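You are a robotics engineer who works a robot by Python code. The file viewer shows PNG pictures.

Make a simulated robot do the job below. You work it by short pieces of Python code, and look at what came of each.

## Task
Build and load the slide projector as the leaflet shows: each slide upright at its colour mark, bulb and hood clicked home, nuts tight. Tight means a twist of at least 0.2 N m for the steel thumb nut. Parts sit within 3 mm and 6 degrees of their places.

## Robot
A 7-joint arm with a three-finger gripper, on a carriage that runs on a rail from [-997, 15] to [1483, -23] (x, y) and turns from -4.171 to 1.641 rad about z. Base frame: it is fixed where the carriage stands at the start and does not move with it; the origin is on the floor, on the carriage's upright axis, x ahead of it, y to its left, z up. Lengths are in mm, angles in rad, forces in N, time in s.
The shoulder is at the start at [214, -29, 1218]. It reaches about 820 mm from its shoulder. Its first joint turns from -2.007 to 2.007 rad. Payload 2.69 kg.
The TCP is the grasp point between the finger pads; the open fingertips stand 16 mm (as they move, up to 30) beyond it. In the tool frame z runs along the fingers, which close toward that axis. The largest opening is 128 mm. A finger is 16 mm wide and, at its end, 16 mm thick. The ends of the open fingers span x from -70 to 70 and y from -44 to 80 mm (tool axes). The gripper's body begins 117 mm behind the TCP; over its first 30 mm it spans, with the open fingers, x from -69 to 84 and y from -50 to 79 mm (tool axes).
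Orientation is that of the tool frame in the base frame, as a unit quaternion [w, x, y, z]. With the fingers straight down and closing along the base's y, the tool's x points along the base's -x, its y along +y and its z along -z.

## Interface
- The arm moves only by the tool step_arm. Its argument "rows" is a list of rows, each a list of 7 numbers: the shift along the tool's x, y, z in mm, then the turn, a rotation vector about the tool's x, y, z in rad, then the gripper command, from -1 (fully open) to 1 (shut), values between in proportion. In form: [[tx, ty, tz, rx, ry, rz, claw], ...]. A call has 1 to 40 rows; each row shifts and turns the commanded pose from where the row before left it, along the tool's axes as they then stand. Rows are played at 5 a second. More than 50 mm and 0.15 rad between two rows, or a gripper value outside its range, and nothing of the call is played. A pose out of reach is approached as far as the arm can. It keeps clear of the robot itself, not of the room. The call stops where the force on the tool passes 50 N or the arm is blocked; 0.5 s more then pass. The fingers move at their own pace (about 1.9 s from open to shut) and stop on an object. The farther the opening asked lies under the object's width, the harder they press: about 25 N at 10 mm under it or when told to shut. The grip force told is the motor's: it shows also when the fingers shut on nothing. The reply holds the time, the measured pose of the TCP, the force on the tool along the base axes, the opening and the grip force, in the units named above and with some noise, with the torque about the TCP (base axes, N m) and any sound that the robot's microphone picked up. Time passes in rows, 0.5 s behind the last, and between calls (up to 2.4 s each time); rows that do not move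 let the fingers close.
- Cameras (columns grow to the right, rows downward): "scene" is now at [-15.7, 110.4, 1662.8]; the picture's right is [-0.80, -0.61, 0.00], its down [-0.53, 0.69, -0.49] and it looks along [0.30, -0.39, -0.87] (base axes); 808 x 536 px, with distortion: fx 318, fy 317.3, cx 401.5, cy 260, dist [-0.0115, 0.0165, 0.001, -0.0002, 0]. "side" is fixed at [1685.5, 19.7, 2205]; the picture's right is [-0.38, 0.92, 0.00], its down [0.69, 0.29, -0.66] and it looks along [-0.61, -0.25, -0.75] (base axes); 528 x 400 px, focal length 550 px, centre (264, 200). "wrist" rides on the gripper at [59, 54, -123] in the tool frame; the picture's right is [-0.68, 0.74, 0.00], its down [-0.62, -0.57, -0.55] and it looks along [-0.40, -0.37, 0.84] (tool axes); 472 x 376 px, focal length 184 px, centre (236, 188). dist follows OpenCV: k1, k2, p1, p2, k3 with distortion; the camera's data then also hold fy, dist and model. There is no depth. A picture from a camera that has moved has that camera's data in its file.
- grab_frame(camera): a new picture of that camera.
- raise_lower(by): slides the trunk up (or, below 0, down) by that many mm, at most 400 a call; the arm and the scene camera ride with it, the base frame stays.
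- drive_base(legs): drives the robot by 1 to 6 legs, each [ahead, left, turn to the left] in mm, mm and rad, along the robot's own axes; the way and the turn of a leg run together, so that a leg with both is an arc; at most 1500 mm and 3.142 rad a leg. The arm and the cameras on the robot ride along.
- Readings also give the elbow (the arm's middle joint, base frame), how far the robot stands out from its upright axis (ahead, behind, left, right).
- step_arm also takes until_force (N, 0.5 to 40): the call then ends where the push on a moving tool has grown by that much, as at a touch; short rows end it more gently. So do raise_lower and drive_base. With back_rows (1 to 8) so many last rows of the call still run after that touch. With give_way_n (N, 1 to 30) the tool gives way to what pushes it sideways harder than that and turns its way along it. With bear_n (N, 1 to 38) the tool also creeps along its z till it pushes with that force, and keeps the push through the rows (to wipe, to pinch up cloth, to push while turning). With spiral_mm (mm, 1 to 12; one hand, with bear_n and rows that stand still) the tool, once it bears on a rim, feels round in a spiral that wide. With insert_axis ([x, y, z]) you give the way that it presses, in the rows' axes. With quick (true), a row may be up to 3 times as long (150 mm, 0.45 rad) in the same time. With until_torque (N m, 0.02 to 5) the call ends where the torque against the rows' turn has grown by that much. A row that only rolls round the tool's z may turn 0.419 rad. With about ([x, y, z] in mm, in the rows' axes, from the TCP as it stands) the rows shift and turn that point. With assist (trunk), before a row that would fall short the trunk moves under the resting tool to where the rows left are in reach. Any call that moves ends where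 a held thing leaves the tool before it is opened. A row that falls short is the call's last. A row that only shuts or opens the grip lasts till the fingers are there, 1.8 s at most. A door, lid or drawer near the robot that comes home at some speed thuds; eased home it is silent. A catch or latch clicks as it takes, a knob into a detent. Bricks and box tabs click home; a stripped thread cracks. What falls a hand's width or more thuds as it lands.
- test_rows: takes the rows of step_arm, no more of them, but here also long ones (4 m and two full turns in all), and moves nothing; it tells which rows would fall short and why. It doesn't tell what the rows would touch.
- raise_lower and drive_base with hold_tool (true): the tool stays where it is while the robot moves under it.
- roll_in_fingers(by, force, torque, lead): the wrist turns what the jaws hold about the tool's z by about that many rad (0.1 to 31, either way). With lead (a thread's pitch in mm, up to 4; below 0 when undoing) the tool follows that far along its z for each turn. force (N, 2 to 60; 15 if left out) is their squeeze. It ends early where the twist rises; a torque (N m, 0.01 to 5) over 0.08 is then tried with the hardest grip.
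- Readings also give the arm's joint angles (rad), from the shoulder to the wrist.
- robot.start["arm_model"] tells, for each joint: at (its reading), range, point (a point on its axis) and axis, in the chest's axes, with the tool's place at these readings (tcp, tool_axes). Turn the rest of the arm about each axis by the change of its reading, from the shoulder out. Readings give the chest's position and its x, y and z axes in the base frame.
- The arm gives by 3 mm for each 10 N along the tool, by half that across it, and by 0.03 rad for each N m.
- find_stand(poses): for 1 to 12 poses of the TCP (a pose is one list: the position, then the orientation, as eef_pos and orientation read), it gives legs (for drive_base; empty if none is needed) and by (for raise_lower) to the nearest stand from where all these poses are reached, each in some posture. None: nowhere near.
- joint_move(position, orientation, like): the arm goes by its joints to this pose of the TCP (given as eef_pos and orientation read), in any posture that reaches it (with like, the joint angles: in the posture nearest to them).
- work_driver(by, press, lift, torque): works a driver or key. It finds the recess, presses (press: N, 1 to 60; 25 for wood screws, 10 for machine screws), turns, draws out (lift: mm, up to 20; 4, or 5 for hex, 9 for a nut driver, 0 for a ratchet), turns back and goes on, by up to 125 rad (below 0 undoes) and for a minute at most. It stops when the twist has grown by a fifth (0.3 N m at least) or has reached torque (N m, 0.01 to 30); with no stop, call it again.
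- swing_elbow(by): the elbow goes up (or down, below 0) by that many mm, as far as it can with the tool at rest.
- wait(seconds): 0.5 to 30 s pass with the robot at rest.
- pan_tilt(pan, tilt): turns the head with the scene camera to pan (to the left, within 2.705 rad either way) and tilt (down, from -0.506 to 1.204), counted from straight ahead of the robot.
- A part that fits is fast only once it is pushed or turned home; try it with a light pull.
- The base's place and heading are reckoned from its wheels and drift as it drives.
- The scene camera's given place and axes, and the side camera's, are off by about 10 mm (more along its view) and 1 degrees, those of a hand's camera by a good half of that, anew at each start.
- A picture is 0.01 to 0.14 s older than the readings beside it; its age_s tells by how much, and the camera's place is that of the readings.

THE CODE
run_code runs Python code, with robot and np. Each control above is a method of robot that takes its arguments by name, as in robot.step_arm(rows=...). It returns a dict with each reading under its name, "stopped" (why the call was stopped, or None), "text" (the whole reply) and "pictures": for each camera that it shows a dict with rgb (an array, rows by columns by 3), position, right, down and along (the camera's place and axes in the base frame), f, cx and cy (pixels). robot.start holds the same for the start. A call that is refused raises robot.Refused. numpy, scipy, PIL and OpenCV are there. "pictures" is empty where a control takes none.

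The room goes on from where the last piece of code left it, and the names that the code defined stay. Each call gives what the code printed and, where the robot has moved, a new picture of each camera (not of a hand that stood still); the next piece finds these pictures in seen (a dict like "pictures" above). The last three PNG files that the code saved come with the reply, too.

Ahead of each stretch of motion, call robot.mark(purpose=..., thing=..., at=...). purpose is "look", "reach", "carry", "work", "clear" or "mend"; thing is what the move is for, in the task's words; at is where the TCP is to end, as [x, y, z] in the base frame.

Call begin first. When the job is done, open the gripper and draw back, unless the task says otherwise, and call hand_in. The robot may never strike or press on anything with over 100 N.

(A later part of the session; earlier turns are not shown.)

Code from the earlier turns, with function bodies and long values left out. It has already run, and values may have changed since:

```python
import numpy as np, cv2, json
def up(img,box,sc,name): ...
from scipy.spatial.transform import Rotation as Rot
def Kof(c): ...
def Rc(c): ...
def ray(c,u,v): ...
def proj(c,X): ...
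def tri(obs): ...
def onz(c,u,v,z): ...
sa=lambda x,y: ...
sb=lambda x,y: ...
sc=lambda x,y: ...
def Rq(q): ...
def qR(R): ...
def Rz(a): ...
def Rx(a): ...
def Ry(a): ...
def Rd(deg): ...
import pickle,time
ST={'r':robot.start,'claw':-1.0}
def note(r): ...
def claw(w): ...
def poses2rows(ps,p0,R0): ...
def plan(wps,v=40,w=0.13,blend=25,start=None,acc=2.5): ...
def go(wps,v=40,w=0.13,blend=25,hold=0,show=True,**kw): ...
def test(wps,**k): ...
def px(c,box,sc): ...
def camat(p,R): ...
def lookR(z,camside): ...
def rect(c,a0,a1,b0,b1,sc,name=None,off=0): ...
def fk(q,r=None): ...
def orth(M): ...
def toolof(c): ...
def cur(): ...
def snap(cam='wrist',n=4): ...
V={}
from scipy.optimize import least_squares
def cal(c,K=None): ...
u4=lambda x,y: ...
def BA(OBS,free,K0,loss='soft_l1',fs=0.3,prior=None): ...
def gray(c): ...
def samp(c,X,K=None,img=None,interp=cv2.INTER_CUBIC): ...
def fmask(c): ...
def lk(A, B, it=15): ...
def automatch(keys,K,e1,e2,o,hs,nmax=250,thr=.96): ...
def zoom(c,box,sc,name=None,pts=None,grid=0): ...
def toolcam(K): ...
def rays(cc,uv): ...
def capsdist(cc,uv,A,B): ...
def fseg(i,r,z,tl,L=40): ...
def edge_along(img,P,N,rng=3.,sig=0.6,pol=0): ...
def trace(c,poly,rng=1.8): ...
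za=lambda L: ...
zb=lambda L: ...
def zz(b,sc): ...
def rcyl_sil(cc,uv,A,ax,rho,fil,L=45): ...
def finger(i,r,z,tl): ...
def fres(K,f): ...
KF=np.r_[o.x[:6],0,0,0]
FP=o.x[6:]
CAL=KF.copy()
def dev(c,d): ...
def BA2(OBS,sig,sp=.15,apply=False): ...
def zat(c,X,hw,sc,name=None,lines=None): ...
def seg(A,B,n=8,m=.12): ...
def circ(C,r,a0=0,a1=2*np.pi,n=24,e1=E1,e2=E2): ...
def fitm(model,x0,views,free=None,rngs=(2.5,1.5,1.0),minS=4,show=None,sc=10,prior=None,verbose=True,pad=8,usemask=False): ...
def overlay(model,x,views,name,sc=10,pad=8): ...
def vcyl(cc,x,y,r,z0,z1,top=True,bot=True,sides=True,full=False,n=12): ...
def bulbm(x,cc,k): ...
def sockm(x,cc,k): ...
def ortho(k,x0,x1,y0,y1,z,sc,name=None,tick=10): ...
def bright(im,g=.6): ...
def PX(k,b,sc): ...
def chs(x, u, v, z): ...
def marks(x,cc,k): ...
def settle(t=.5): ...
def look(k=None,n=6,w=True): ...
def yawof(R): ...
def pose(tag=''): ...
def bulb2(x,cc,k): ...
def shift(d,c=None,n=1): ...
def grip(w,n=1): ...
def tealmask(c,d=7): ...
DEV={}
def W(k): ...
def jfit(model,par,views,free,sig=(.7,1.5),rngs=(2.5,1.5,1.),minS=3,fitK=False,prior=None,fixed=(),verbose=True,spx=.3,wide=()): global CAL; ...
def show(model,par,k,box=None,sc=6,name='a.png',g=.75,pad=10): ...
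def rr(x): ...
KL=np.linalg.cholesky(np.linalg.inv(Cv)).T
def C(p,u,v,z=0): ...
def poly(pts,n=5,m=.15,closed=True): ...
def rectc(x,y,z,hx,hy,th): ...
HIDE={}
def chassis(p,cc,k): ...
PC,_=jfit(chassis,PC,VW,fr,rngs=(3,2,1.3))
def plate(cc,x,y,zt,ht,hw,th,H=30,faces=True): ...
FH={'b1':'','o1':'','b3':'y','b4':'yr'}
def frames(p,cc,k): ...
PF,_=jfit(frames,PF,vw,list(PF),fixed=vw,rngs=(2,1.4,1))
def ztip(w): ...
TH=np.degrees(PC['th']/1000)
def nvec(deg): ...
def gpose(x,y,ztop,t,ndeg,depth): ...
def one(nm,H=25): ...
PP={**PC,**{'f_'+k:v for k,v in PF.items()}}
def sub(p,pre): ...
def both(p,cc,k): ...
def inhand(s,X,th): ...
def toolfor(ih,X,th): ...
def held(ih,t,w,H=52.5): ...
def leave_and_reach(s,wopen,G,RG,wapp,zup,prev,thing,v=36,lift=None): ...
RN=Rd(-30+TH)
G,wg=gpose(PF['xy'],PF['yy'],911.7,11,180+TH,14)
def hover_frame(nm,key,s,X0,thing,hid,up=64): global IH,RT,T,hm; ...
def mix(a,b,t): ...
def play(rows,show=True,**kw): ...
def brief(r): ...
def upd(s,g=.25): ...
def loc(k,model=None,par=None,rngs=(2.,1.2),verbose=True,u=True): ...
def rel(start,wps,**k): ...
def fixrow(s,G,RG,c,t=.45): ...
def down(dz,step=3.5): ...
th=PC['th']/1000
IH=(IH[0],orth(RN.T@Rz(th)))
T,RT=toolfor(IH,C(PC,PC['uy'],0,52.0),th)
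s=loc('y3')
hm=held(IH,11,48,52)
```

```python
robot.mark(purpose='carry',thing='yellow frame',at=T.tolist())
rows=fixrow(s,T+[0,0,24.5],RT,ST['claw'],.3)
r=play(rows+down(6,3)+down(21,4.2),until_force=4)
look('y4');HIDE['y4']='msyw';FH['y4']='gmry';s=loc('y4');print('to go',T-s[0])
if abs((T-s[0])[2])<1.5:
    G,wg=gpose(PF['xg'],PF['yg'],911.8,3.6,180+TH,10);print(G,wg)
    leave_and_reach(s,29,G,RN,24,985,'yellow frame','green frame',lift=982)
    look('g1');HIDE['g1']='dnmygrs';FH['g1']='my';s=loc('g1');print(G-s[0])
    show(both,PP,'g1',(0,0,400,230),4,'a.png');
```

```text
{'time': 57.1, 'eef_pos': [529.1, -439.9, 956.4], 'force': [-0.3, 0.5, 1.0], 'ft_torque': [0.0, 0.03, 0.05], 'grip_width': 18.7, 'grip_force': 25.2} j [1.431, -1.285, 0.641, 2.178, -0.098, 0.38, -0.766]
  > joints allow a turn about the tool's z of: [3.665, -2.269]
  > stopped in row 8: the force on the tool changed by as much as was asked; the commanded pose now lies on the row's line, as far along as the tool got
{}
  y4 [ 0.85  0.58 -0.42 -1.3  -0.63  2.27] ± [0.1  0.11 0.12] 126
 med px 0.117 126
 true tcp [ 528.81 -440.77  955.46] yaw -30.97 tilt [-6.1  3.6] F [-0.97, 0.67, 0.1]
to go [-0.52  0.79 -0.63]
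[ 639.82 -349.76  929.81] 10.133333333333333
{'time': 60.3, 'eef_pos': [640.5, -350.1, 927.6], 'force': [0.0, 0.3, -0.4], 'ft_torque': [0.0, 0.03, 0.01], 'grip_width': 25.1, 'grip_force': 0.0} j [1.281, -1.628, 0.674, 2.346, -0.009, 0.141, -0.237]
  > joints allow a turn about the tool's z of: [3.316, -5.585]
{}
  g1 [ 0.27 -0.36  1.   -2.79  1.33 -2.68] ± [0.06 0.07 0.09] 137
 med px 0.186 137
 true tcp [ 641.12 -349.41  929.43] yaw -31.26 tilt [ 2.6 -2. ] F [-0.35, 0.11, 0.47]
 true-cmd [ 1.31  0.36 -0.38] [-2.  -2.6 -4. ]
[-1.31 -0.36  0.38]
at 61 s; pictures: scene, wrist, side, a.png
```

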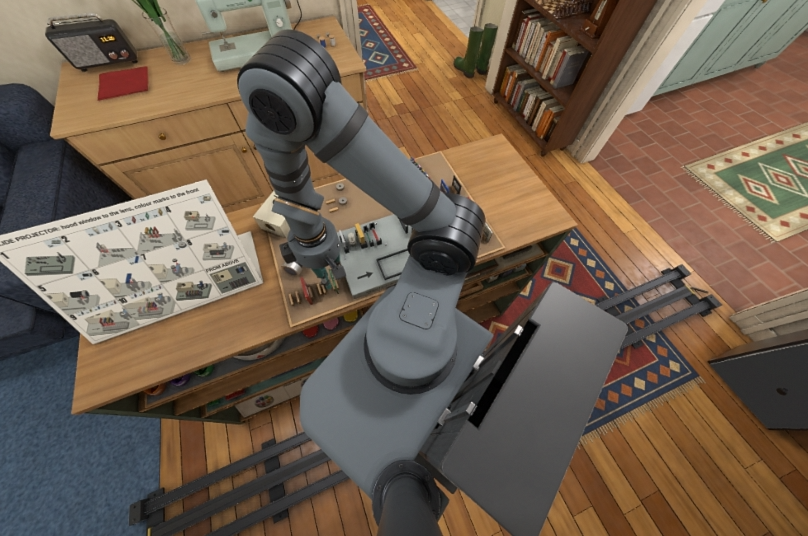

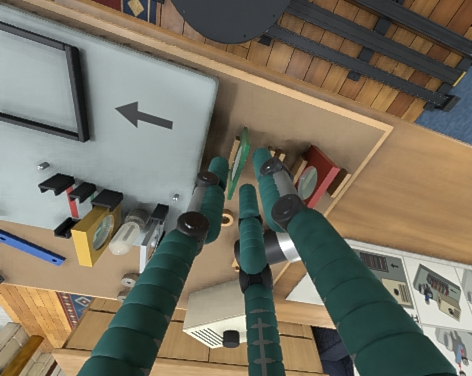

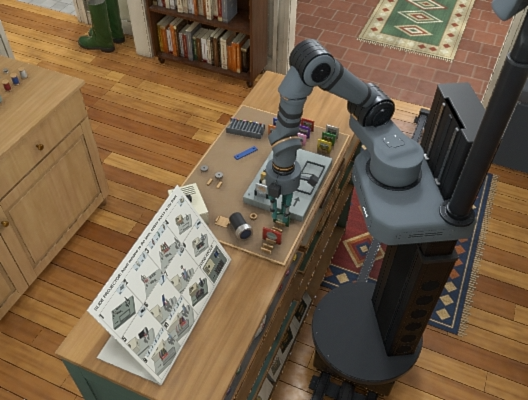

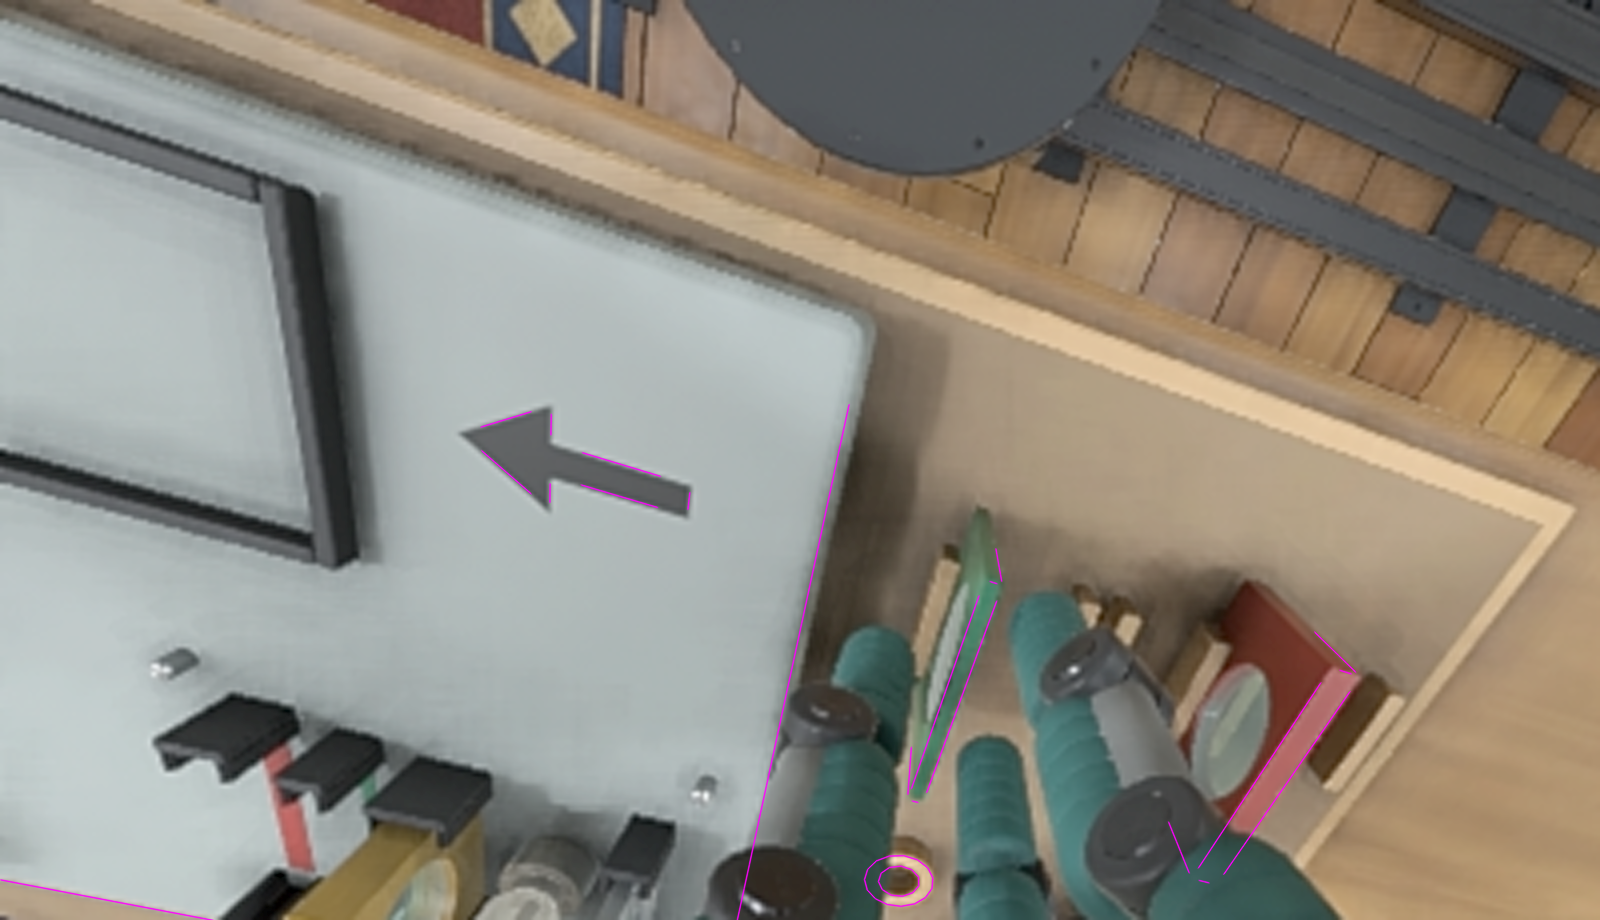

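```python
def jfit(model,par,views,free,sig=(.6,1.5),rngs=(2.5,1.5,1.),minS=3,fitK=False,prior=None,fixed=(),verbose=True,spx=.3,its=4):
    par=dict(par);free=list(free);nf=len(free);mv=[k for k in views if k not in fixed];K=CAL.copy();nk=6 if fitK else 0
    D={k:DEV.get(k,np.zeros(6)).copy() for k in views};MS={k:tealmask(V[k]) for k in views};SG=np.array([sig[0]]*3+[sig[1]]*3)
    ks=np.array([1e-3]*3+[1.]*3);n=nf+nk+6*len(mv)
    for rng in rngs:
        ob={};cam0={}
        for k in views:
            cc=cal(dev(V[k],D[k]),K);cam0[k]=cc;cs=model(par,cc,k)
            if not cs: ob[k]=None;continue
            Pp=[proj(cc,c) for c in cs];T=np.vstack([np.gradient(q,axis=0) for q in Pp]);Pp=np.vstack(Pp)
            N=np.c_[T[:,1],-T[:,0]];N/=np.linalg.norm(N,axis=1)[:,None]+1e-9;h,w=V[k]['rgb'].shape[:2]
            ins=(Pp[:,0]>2)&(Pp[:,0]<w-3)&(Pp[:,1]>2)&(Pp[:,1]<h-3)&((np.vstack(cs)-cc['position'])@cc['along']>20)
            o,s=edge_along(V[k]['rgb'],np.where(ins[:,None],Pp,10),np.nan_to_num(N),rng);Q=Pp+o[:,None]*N
            qi=np.clip(np.round(Q).astype(int),0,[w-1,h-1]);ok=ins&(s>minS)&~MS[k][qi[:,1],qi[:,0]]
            ob[k]=(Q[ok],N[ok],ok,np.minimum(s/15,1)[ok])
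        for it in range(its):
            H=np.zeros((n,n));g=np.zeros(n);allr=[]
            for k in views:
                if ob[k] is None or not ob[k][2].any(): continue
                Q,N,ok,wt=ob[k]
                f=lambda X,d,K_:((proj(cal(dev(V[k],d),K_),X)-Q)*N).sum(1)
                X=np.vstack(model(par,cam0[k],k))[ok];r=f(X,D[k],K);J=np.zeros((len(r),n));e=1e-3
                for i,nm in enumerate(free):
                    X2=np.vstack(model({**par,nm:par[nm]+e},cam0[k],k))
                    if len(X2)==len(ok) and (X2[ok]!=X).any(): J[:,i]=(f(X2[ok],D[k],K)-r)/e
                for i in range(nk):
                    K2=K.copy();K2[i]+=e*ks[i];J[:,nf+i]=(f(X,D[k],K2)-r)/e
                if k in mv:
                    j=nf+nk+6*mv.index(k)
                    for i in range(6): J[:,j+i]=(f(X,D[k]+e*np.eye(6)[i],K)-r)/e
                w=wt**2/(1+(r*wt/.3)**2)/spx**2;H+=J.T@(J*w[:,None]);g+=J.T@(w*r);allr.append(r)
            for j,k in enumerate(mv):
                sl=slice(nf+nk+6*j,nf+nk+6*j+6);H[sl,sl]+=np.diag(1/SG**2);g[sl]+=D[k]/SG**2
            for nm,(m,s_) in (prior or {}).items():
                if nm in free: i=free.index(nm);H[i,i]+=1/s_**2;g[i]+=(par[nm]-m)/s_**2
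            if fitK:
                A=KL*ks;sl=slice(nf,nf+6);H[sl,sl]+=A.T@A;g[sl]+=A.T@(KL@(K[:6]-KF[:6]))
            H[np.arange(nf),np.arange(nf)]+=1e-2
            st=-np.linalg.solve(H,g)
            for i,nm in enumerate(free): par[nm]+=st[i]
            if fitK: K[:6]+=st[nf:nf+6]*ks
            for j,k in enumerate(mv): D[k]=D[k]+st[nf+nk+6*j:nf+nk+6*j+6]
            if abs(st).max()<.01: break
    sd=np.sqrt(np.diag(np.linalg.inv(H)));allr=np.concatenate(allr)
    if verbose:
        if nf: print(' '.join('%s=%.2f±%.2f'%(n_,par[n_],sd[i]) for i,n_ in enumerate(free)))
        for j,k in enumerate(mv): print(' ',k,D[k],'±',sd[nf+nk+6*j:nf+nk+6*j+3],0 if ob[k] is None else ob[k][2].sum())
        if fitK: print('K',K[:6]/ks,sd[nf:nf+6])
        print(' med px',np.median(abs(allr)).round(3),len(allr))
    for k in mv: DEV[k]=D[k]
    return par,K
FH.update(b5='yr',b6='gmry',m3='my',m4='my',y3='my',y4='my')
for k in('y1','g1'): HIDE[k]=HIDE[k]+'e'
VW=['o1','b1','b3','b4','b5','b6','m1','m3','m4','y1','y3','y4','g1']
fr=[n for n in PP if n not in('eR','eF','lm','ly','lg','lr')]
t0=time.time();PP2,K2=jfit(both,PP,VW,fr,rngs=(1.5,1.),fitK=True,its=3);print(time.time()-t0)
```

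```text
X=549.87±0.20 Y=-441.10±0.20 Z=888.04±1.12 th=-17.26±0.97 um=23.99±0.05 hm=2.43±0.03 uy=-26.15±0.05 hy=5.55±0.02 ug=-48.24±0.08 hg=1.81±0.03 ur=-69.32±0.11 hr=3.45±0.03 sz=12.96±0.13 ro=10.52±0.03 ri=6.39±0.02 av=110.15±0.17 a0=-21.52±0.17 a1=-4.34±0.07 a2=23.16±0.08 aw=10.56±0.10 at=3.36±0.03 eL=50.21±0.09 eB=-55.28±0.10 dx1=562.97±0.25 dy1=-600.35±0.37 dx2=562.34±0.27 dy2=-636.49±0.44 dz=866.71±1.14 dl=13.92±0.04 dw=3.93±0.03 nx1=525.64±0.27 ny1=-618.93±0.42 nx2=515.65±0.31 ny2=-679.90±0.55 nz=871.90±1.15 nr=12.76±0.04 wx=645.78±0.23 wy=-439.75±0.20 wz=868.56±1.11 wr=11.01±0.04 wi=6.54±0.05 f_xg=636.43±0.23 f_yg=-349.55±0.21 f_zg=910.19±1.11 f_tg=1.75±0.02 f_wg=26.86±0.05 f_ag=-17.20±1.41 f_xm=673.47±0.26 f_ym=-350.15±0.23 f_zm=910.23±1.11 f_tm=2.56±0.03 f_wm=20.94±0.06 f_am=-18.45±2.56 f_xr=710.59±0.29 f_yr=-350.84±0.22 f_zr=909.98±1.11 f_tr=3.47±0.03 f_wr=29.83±0.06 f_ar=-19.03±2.05 f_xy=747.29±0.34 f_yy=-351.41±0.24 f_zy=910.22±1.11 f_ty=5.50±0.05 f_wy=23.79±0.07 f_ay=-15.58±3.38
  o1 [0.05 0.26 0.1  1.1  0.23 0.69] ± [0.26 0.25 0.25] 414
  b1 [-0.62  0.26 -0.66 -2.44  0.34  0.12] ± [0.21 0.2  0.19] 385
  b3 [-0.83  0.12 -0.32 -3.03  0.95 -1.25] ± [0.2  0.24 0.2 ] 276
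  b4 [ 0.44 -0.11  0.03 -1.89  0.71 -0.24] ± [0.19 0.23 0.2 ] 238
  b5 [ 0.17 -0.45 -0.12 -0.77  0.16 -0.24] ± [0.19 0.23 0.19] 245
  b6 [ 0.03  0.96 -0.48 -0.13 -0.68  0.39] ± [0.22 0.21 0.19] 202
  m1 [-0.18 -0.   -0.14  0.56  0.6  -1.91] ± [0.21 0.22 0.22] 116
  m3 [-0.81 -0.78 -0.46  1.21  0.06  0.27] ± [0.21 0.2  0.18] 248
  m4 [0.26 0.43 0.79 0.95 0.19 3.04] ± [0.2  0.19 0.18] 241
  y1 [ 0.46 -0.47 -0.37 -1.56 -0.78  0.05] ± [0.3  0.29 0.25] 129
  y3 [ 0.11 -0.56  1.36  0.98 -0.62  0.42] ± [0.21 0.22 0.19] 200
  y4 [ 0.86  0.66  0.03  0.63 -2.68  1.76] ± [0.21 0.21 0.19] 188
  g1 [ 0.05 -0.31  0.24 -1.36 -1.19 -1.78] ± [0.21 0.26 0.2 ] 111
K [ 2.04 -7.35 -1.06 -0.14 -6.6   7.58] [0.76 0.81 0.73 0.15 0.14 1.1 ]
 med px 0.116 2993
8.46499752998352
at 61 s; pictures: none, as the robot has not moved
```

```python
CAL=K2;PP=PP2;PC={k:v for k,v in PP.items() if not k.startswith('f_')};PF=sub(PP,'f_');TH=np.degrees(PC['th']/1000);RN=Rd(-30+TH);th=PC['th']/1000
o=least_squares(lambda f:fres(CAL,f),FP,loss='soft_l1',f_scale=.2);print(o.x,np.median(abs(o.fun)));FP2=o.x
s_old=s;c=W('g1');s=(c['tp'],c['tR']);ST['cmd']=(ST['cmd'][0]+s[0]-s_old[0],s[1]@s_old[1].T@ST['cmd'][1])
def ztip(w): return float(np.interp(w,[0,10,19.7,43.7,60,90,128],[27,28,28.85,30.1,29.8,26,16]))+FP2[3]-28.85
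G,wg=gpose(PF['xg'],PF['yg'],PF['zg'],3.6,180+TH,10);print(G,G-s[0])
robot.mark(purpose='reach',thing='green frame',at=G.tolist())
play(fixrow(s,G,RN,claw(19),.8)+grip(13)+grip(0,2));look('g2');HIDE['g2']='dnmygrsew';FH['g2']='myg';s=loc('g2');print(G-s[0])
show(one('g'),PF,'g2',(200,115,290,215),9,'b.png');
```

```text
[ 7.83  3.14 17.74 28.72  0.02 29.89 29.96  0.03 72.08 15.96  0.03] 0.11391054809983209
[ 639.7  -349.6   928.08] [-1.2  -0.25 -0.58]
{'time': 62.1, 'eef_pos': [641.1, -350.7, 928.8], 'force': [-0.6, -0.5, 0.1], 'ft_torque': [0.02, 0.05, 0.01], 'grip_width': 9.0, 'grip_force': 25.0} j [1.272, -1.618, 0.674, 2.34, -0.033, 0.155, -0.222]
  > mean force: [-0.16, -0.21, -0.11]
  > joints allow a turn about the tool's z of: [3.316, -5.585]
  g2 [-0.21 -0.12  1.   -0.45 -1.15 -0.86] ± [0.1  0.07 0.08] 74
 med px 0.076 74
 true tcp [ 640.49 -350.46  928.48] yaw -31.22 tilt [-4.5  4.7] F [-0.83, 0.24, 0.0]
 true-cmd [ 1.57 -0.64  0.17] [ 3.5  3.  -6.4]
[-0.79  0.86 -0.4 ]
at 63 s; pictures: scene, wrist, side, b.png
```

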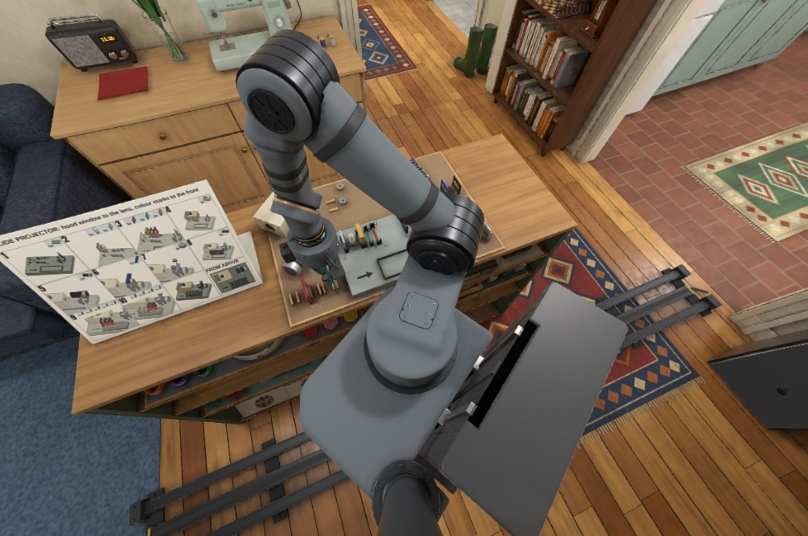

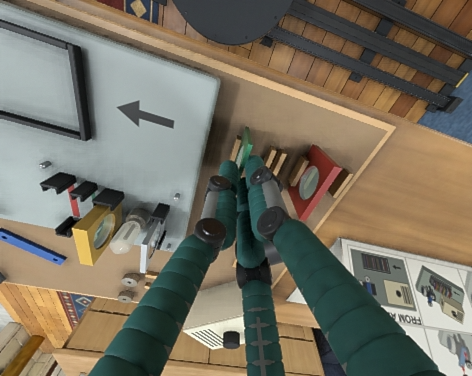

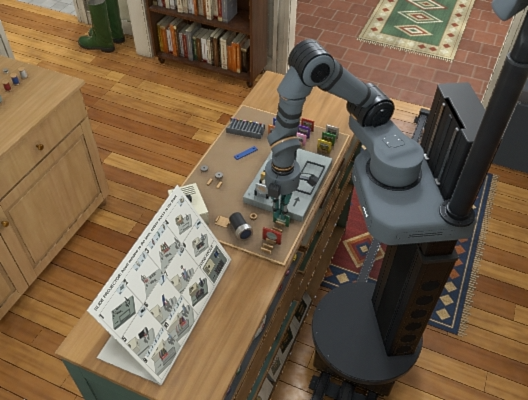

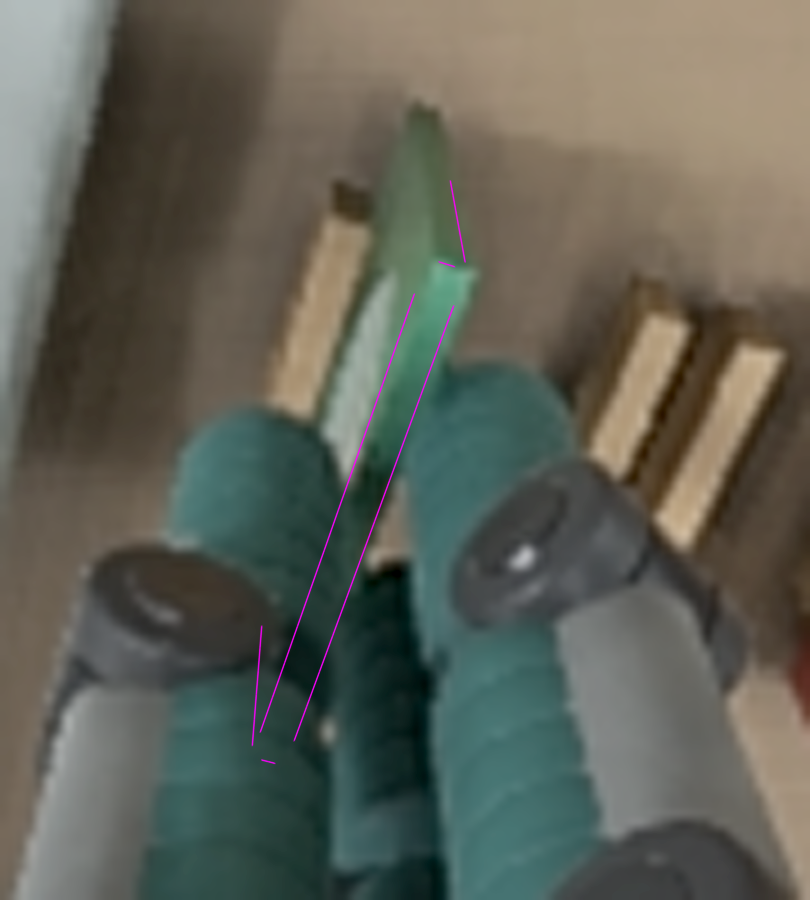

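```python
def ihnom(s,Xtop,t,RG,ndeg,thp):
    """in-hand pose: across the plate by the fingers' geometry, along it and in height as measured"""
    M=orth(RG.T@Rz(thp));q=M.T@(s[1].T@(np.array(Xtop,float)-s[0]));sg=np.sign(nvec(ndeg)@nvec(np.degrees(thp)))
    q[0]=sg*(t/6+2.67);return M@q,M
def ihadj(ih,p): return ih[0]+ih[1]@[p['dn'],p['dl'],p['dz']],ih[1]@Rot.from_rotvec(np.array([p['rn'],p['rl'],p['rz']])/1000).as_matrix()
def heldvis(ih,t,w,H):
    def f(p,cc,k):
        c=W(k);a,b=ihadj(ih,p);X=c['tp']+c['tR']@a;M=c['tR']@b;l=M.T@(cc['position']-X);sx,sy=np.sign(l[0]),np.sign(l[1])
        Q=lambda i,j,h:X+M@[i*t/2,j*w/2,-h]
        return [seg(Q(-sx,sy,0),Q(-sx,sy,H),10,.08),seg(Q(sx,sy,0),Q(sx,sy,H),10,.08),seg(Q(-1,sy,0),Q(1,sy,0),3,.3),seg(Q(-1,sy,H),Q(1,sy,H),3,.3),
                seg(Q(sx,sy,H),Q(sx,-.2*sy,H),8,.08),seg(Q(sx,sy,0),Q(sx,.2*sy,0),6,.08),seg(Q(-sx,sy,0),Q(-sx,.5*sy,0),4,.1)]
    return f
Z6=dict(dn=0,dl=0,dz=0,rn=0,rl=0,rz=0)
def measure_held(ih,t,w,H,k,name='b.png'):
    m=heldvis(ih,t,w,H)
    p,_=jfit(m,Z6,[k],list(Z6),fixed=[k],rngs=(1.3,.9),prior=dict(dn=(0,.25),dl=(0,.6),dz=(0,.6),rn=(0,8),rl=(0,8),rz=(0,6)))
    if name: show(m,p,k,(205,120,285,205),10,name)
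    return ihadj(ih,p)
def frame_to_slot(nm,s,thing,key,hid):
    global IH,T,RT,hm
    t,w=2*PF['t'+nm],2*PF['w'+nm]
    IH=ihnom(s,[PF['x'+nm],PF['y'+nm],PF['z'+nm]],t,RN,180+TH,th)
    T,RT=toolfor(IH,C(PC,PC['u'+nm],0,52.0),th);zt=T[2]+40
    robot.mark(purpose='carry',thing=thing,at=(T+[0,0,11]).tolist())
    play(rel(s,[([s[0][0],s[0][1],zt],None,None),([T[0]+5,-355,zt],RT,None),([T[0],T[1],zt-4],RT,None),(T+[0,0,26.5],RT,None)],v=36,blend=25));look(key)
    HIDE[key]=hid;FH[key]='gmry';s=loc(key)
    IH=measure_held(IH,t,w,52,key);T,RT=toolfor(IH,C(PC,PC['u'+nm],0,52.0),th);print('to go',T-s[0],(Rot.from_matrix(RT@s[1].T).as_rotvec()*1000).round(1))
    hm=held(IH,t,w,52);show(lambda p,cc,k:both(p,cc,k)+hm(p,cc,k),PP,key,(150,80,320,220),8,'a.png');return s
s=frame_to_slot('g',s,'green frame','g3','msygw')
```

```text
{'time': 65.3, 'eef_pos': [504.9, -440.8, 986.1], 'force': [-0.2, -0.5, -0.2], 'ft_torque': [0.01, 0.0, 0.0], 'grip_width': 8.5, 'grip_force': 24.9} j [1.41, -1.187, 0.48, 2.217, -0.134, 0.518, -0.873]
  > joints allow a turn about the tool's z of: [3.84, -2.094]
  g3 [ 0.9   0.49  0.68  0.57 -1.12  1.8 ] ± [0.15 0.16 0.15] 91
 med px 0.106 91
 true tcp [ 504.92 -440.54  987.54] yaw -31.17 tilt [-0.8  0.4] F [-0.11, -0.05, -0.21]
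 true-cmd [0.05 0.53 2.69] [ 0.4  0.8 -3.2]
dn=0.02±0.14 dl=-0.06±0.19 dz=0.05±0.54 rn=-1.16±3.34 rl=-0.01±2.64 rz=-0.84±4.11
 med px 0.119 37
to go [ -0.07  -0.49 -29.24] [ 0.7 -0.8  4. ]
at 66 s; pictures: scene, wrist, side, b.png, a.png
```

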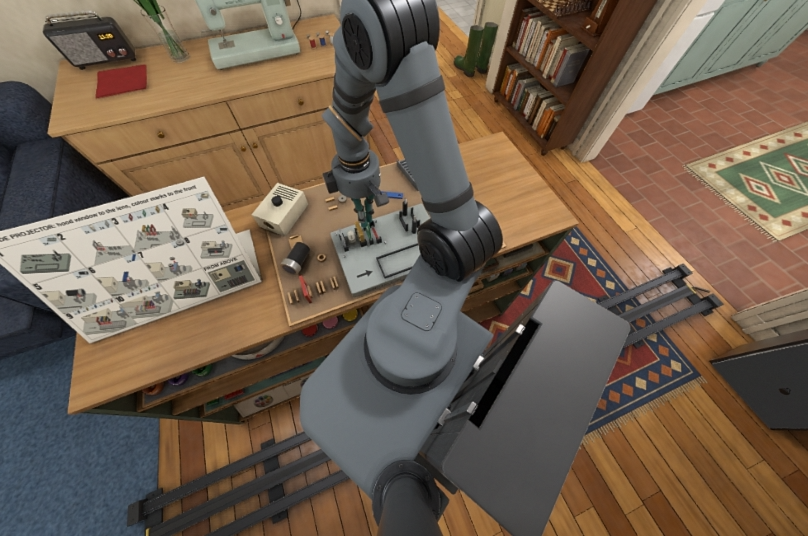

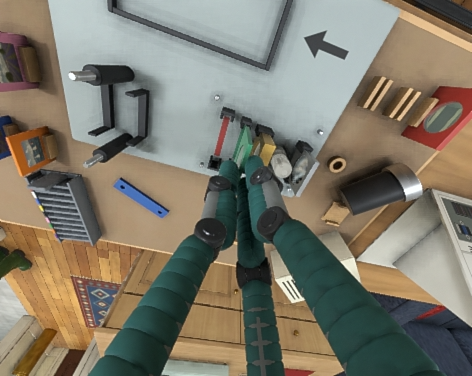

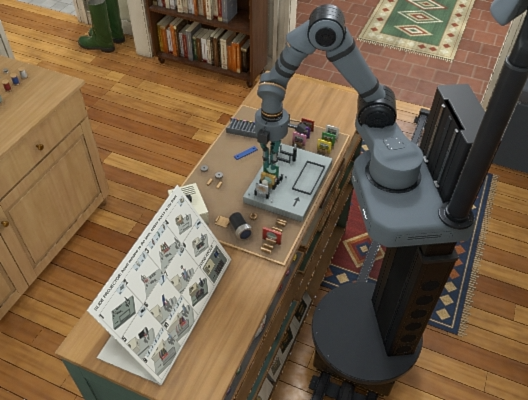

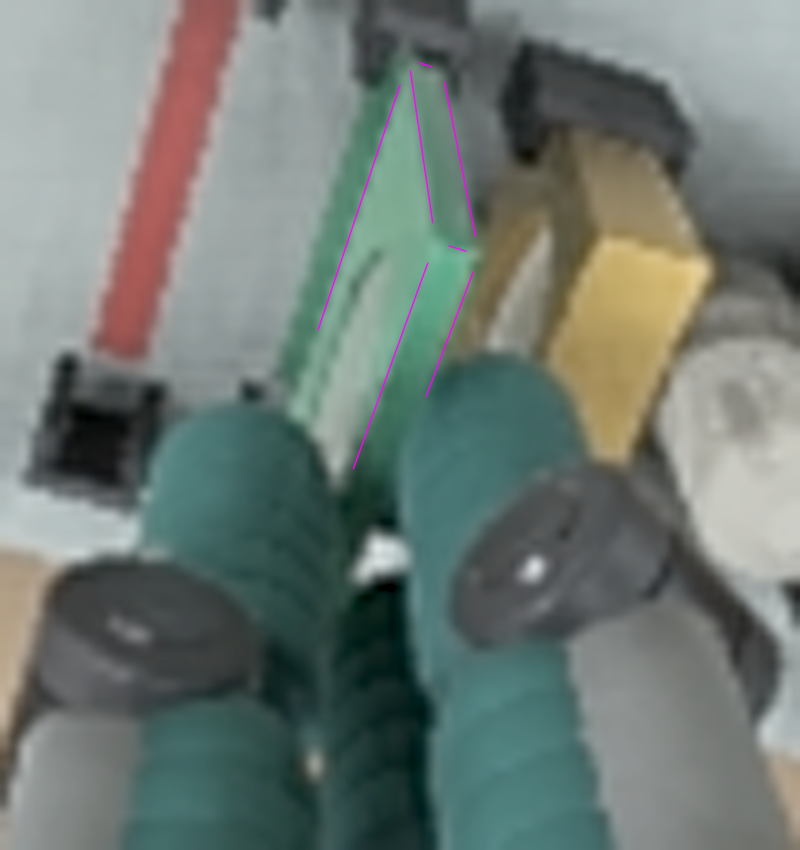

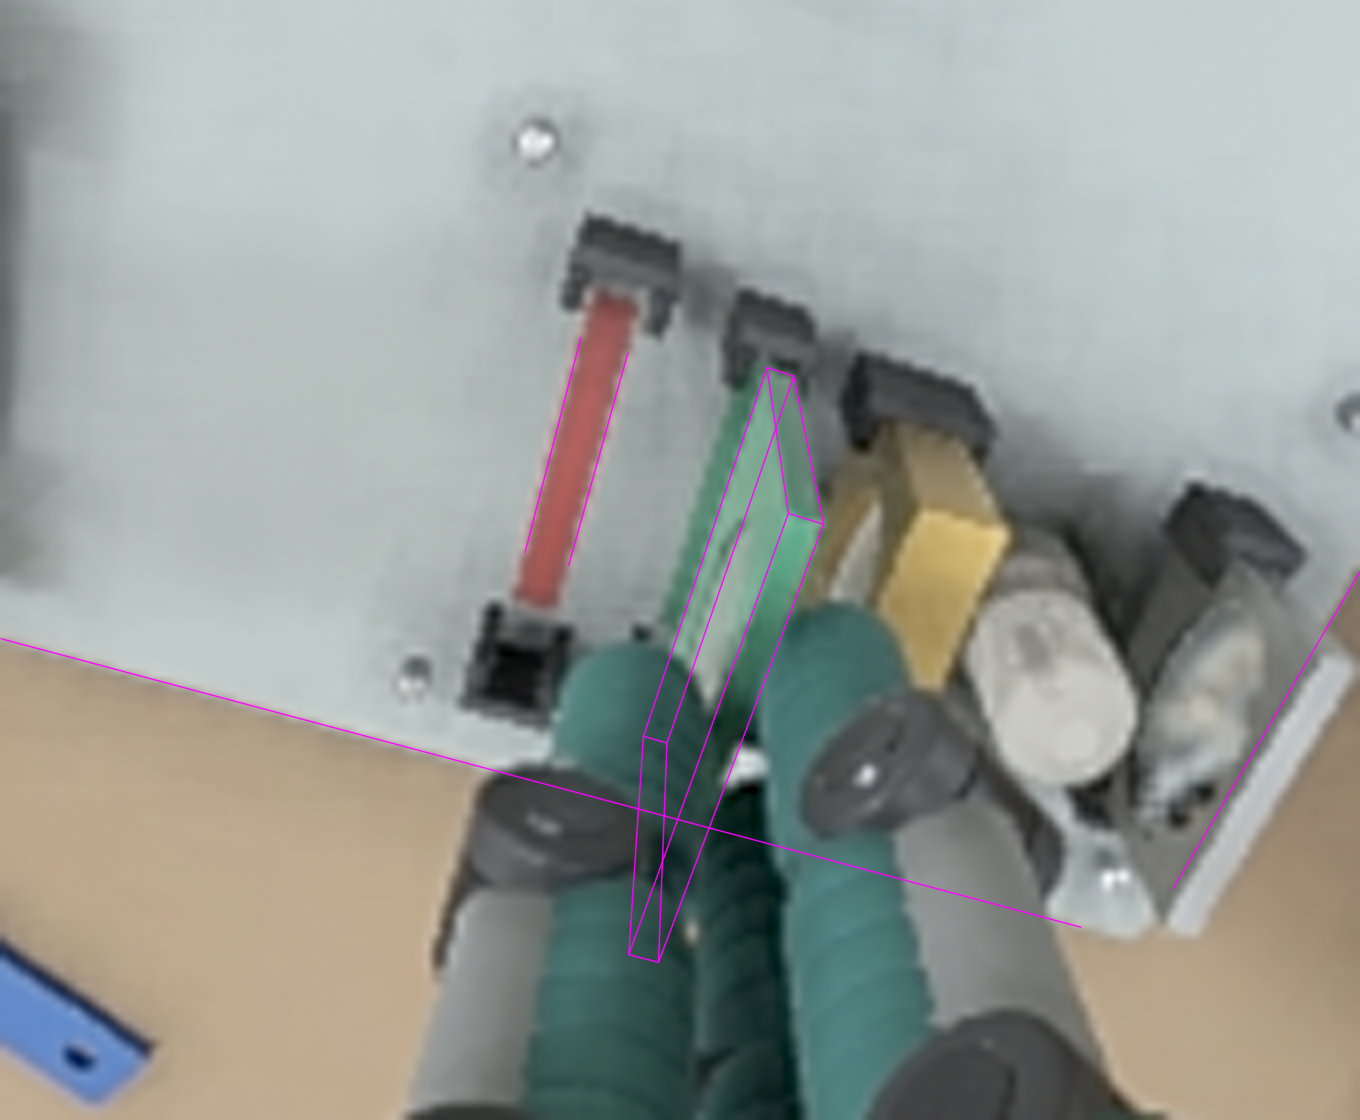

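```python
def lower_to(s,T,RT,z,zfirst,f=3):
    c0=ST['cmd'];rows=fixrow(s,[T[0],T[1],zfirst],RT,ST['claw'],.3)
    zc=c0[0][2]+(c0[1]@np.array(rows[0][:3]))[2]
    return play(rows+down(zc-z,3.2),until_force=f)
robot.mark(purpose='carry',thing='green frame',at=[T[0],T[1],968.8])
r=lower_to(s,T,RT,968.6,T[2]+24.5);look('g4');HIDE['g4']='msygw';FH['g4']='gmry';s=loc('g4');print('to go',T-s[0])
show(lambda p,cc,k:both(p,cc,k)+hm(p,cc,k),PP,'g4',(150,80,320,220),8,'a.png');
```

```text
{'time': 67.3, 'eef_pos': [504.3, -442.0, 970.0], 'force': [-0.1, -0.5, 0.5], 'ft_torque': [0.0, -0.01, 0.0], 'grip_width': 8.5, 'grip_force': 24.5} j [1.415, -1.192, 0.538, 2.222, -0.115, 0.445, -0.855]
  > joints allow a turn about the tool's z of: [3.84, -2.094]
  g4 [ 0.37  0.19  0.55  0.2  -1.26  1.65] ± [0.12 0.13 0.12] 99
 med px 0.111 99
 true tcp [ 504.74 -440.93  969.72] yaw -31.12 tilt [-0.1  1.5] F [-0.05, -0.12, -0.02]
 true-cmd [-0.11  0.2   1.12] [ 0.5  0.3 -3.8]
to go [  0.11  -0.09 -11.41]
at 68 s; pictures: scene, wrist, side, a.png
```

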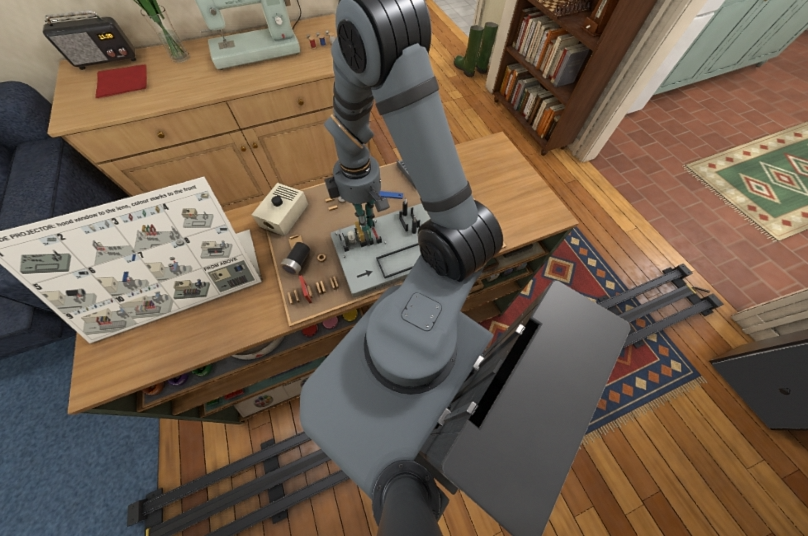

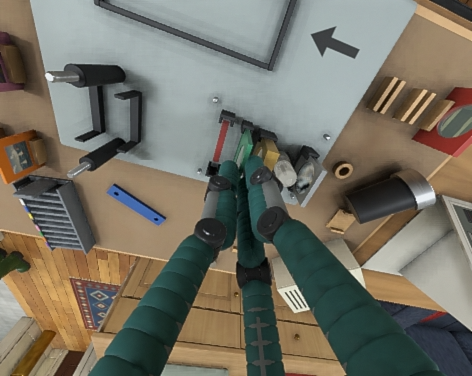

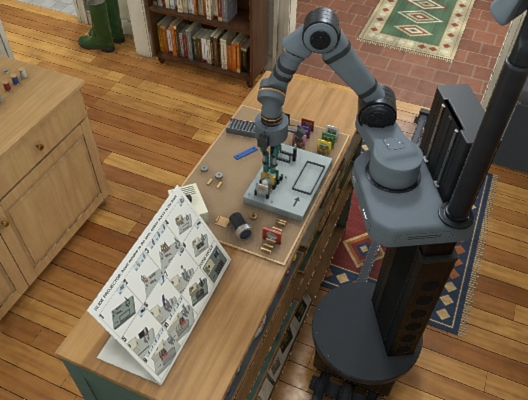

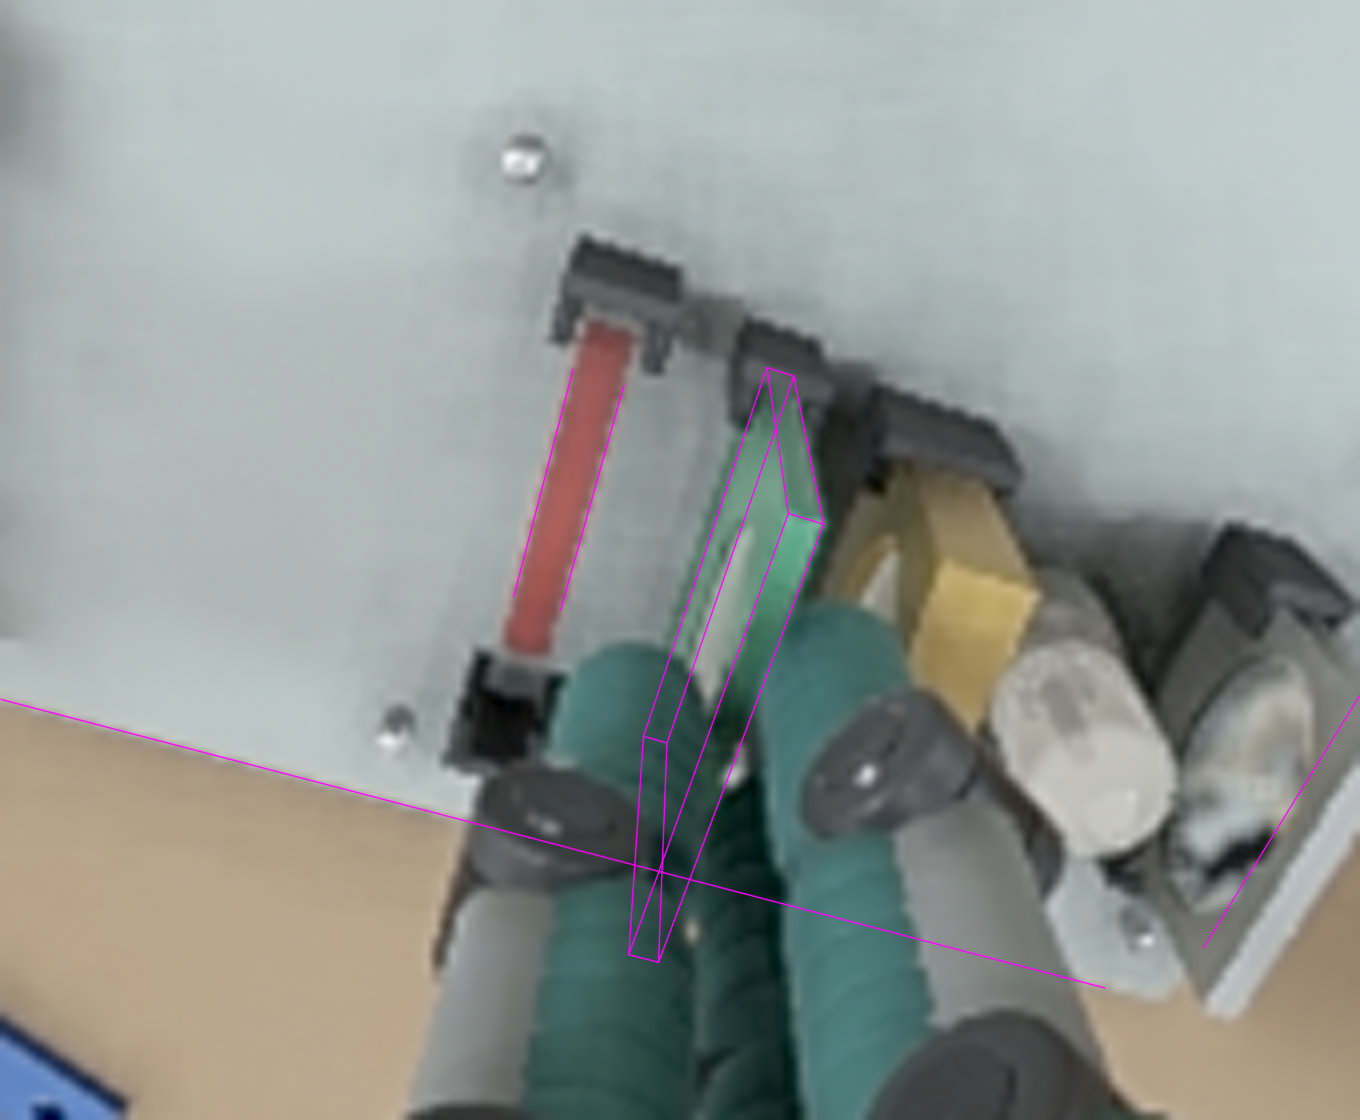

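```python
robot.mark(purpose='clear',thing='green frame',at=[504.8,-441,969])
play(grip(16),show=False);look('g5',w=False);HIDE['g5']='msygw';FH['g5']='gmry'
def seated(nms,H=52):
    def f(p,cc,k):
        out=[]
        for nm in nms:
            X=C(PC,PC['u'+nm],0,H);out+=plate(cc,X[0]+p['dx'+nm],X[1]+p['dy'+nm],X[2]+p['dz'+nm],PF['t'+nm],PF['w'+nm],th,H=25)
        return out
    return f
PS={a+nm:0 for nm in 'mygr' for a in('dx','dy','dz')}
s=loc('g5');show(seated('myg'),PS,'g5',(190,100,340,220),8,'a.png');
```

```text
g5 [ 0.4   0.18  0.48  0.56 -0.8   1.6 ] ± [0.12 0.11 0.12] 109
 med px 0.111 109
 true tcp [ 504.77 -440.95  969.65] yaw -31.12 tilt [-0.5  1.9] F [-0.44, -0.27, -0.05]
 true-cmd [-0.05  0.14  0.77] [ 0.7  0.7 -2.9]
at 68 s; pictures: scene, wrist, side, a.png
```

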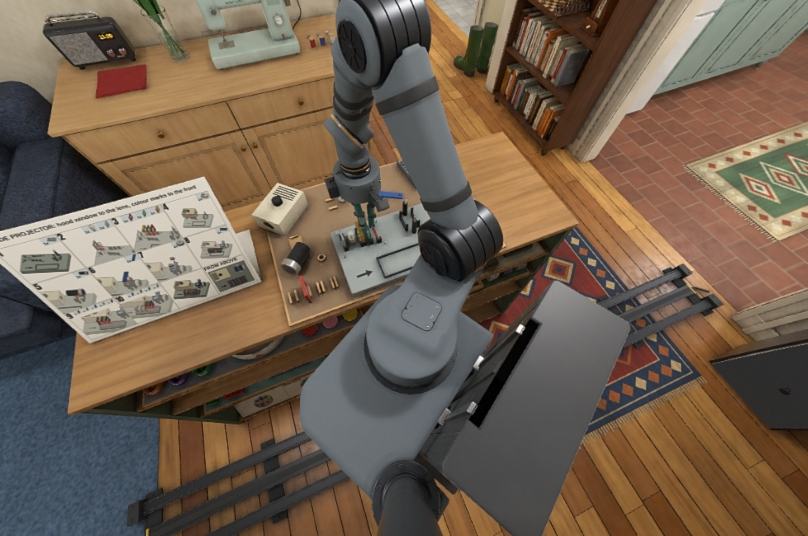

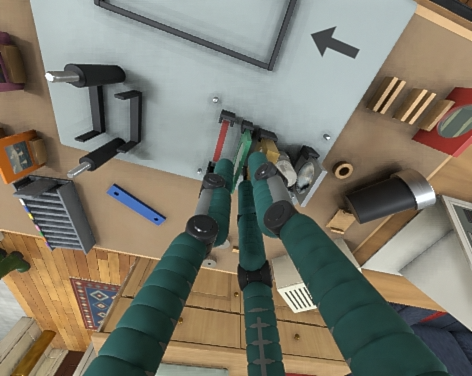

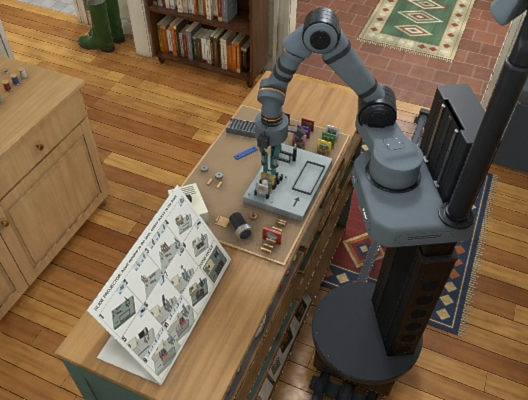

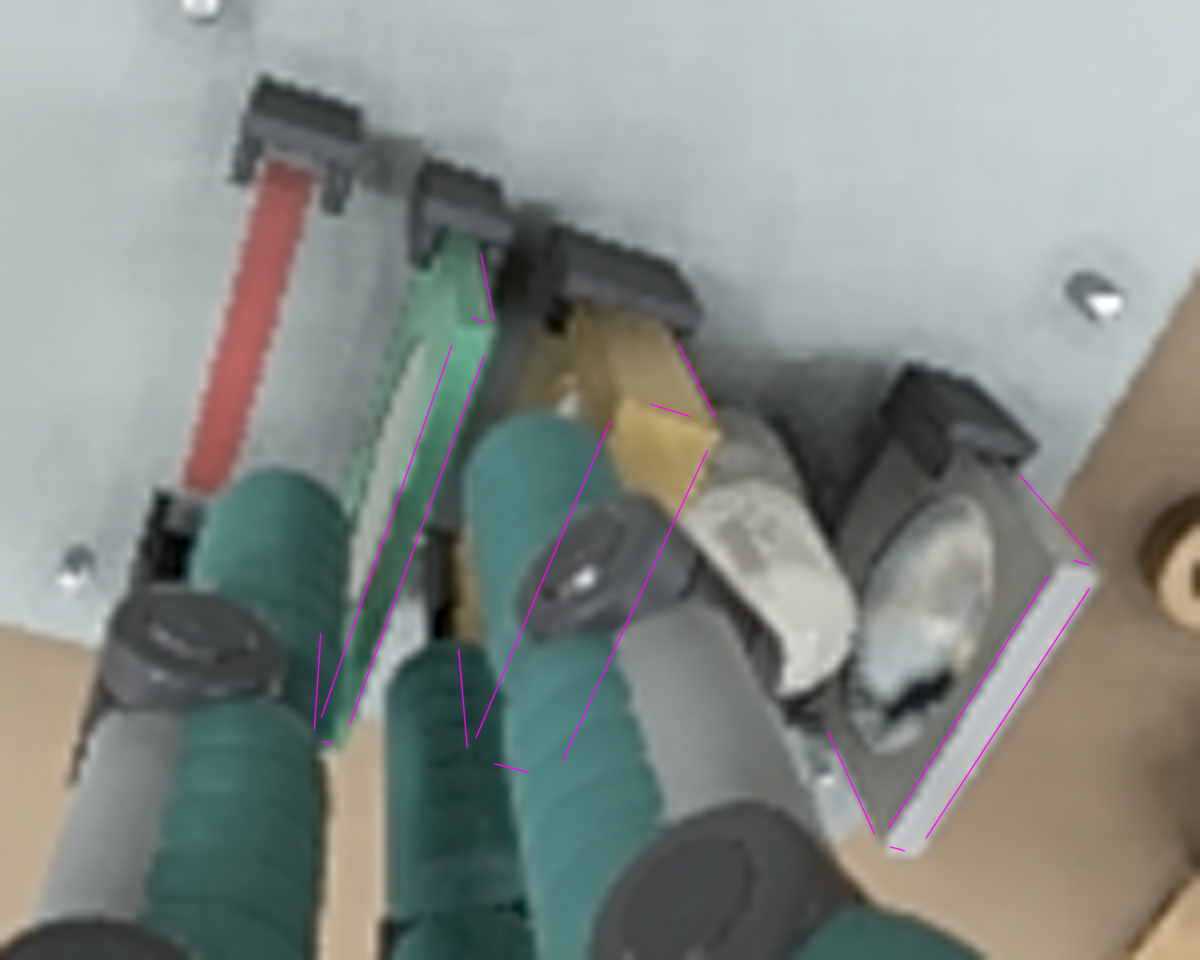

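```python
G,wg=gpose(PF['xr'],PF['yr'],PF['zr'],7,180+TH,10.5)
robot.mark(purpose='reach',thing='red frame',at=G.tolist())
play(rel(s,[(s[0]+[0,6,18],None,None),([G[0],G[1],978],RN,claw(28)),(G,RN,None)],v=38,blend=20))
look('r1');HIDE['r1']='dnmygrse';FH['r1']='myg';s=loc('r1');print(G-s[0])
show(both,PP,'r1',(0,0,400,230),4,'a.png');
```

```text
{'time': 71.6, 'eef_pos': [713.5, -350.7, 929.0], 'force': [0.7, -0.4, 0.0], 'ft_torque': [0.01, 0.0, 0.03], 'grip_width': 27.8, 'grip_force': 0.1} j [1.056, -1.562, 0.688, 2.234, -0.08, 0.255, -0.063]
  > joints allow a turn about the tool's z of: [3.142, -5.76]
  r1 [-0.08  0.25 -0.36 -1.86 -1.16 -2.23] ± [0.08 0.12 0.17] 99
 med px 0.118 99
 true tcp [ 714.1  -350.92  928.22] yaw -31.14 tilt [-0.8 -7.3] F [0.15, 0.13, 0.33]
 true-cmd [-0.33 -0.01  0.46] [-7.3  0.7 -2.6]
[ 0.33  0.01 -0.46]
at 72 s; pictures: scene, wrist, side, a.png
```

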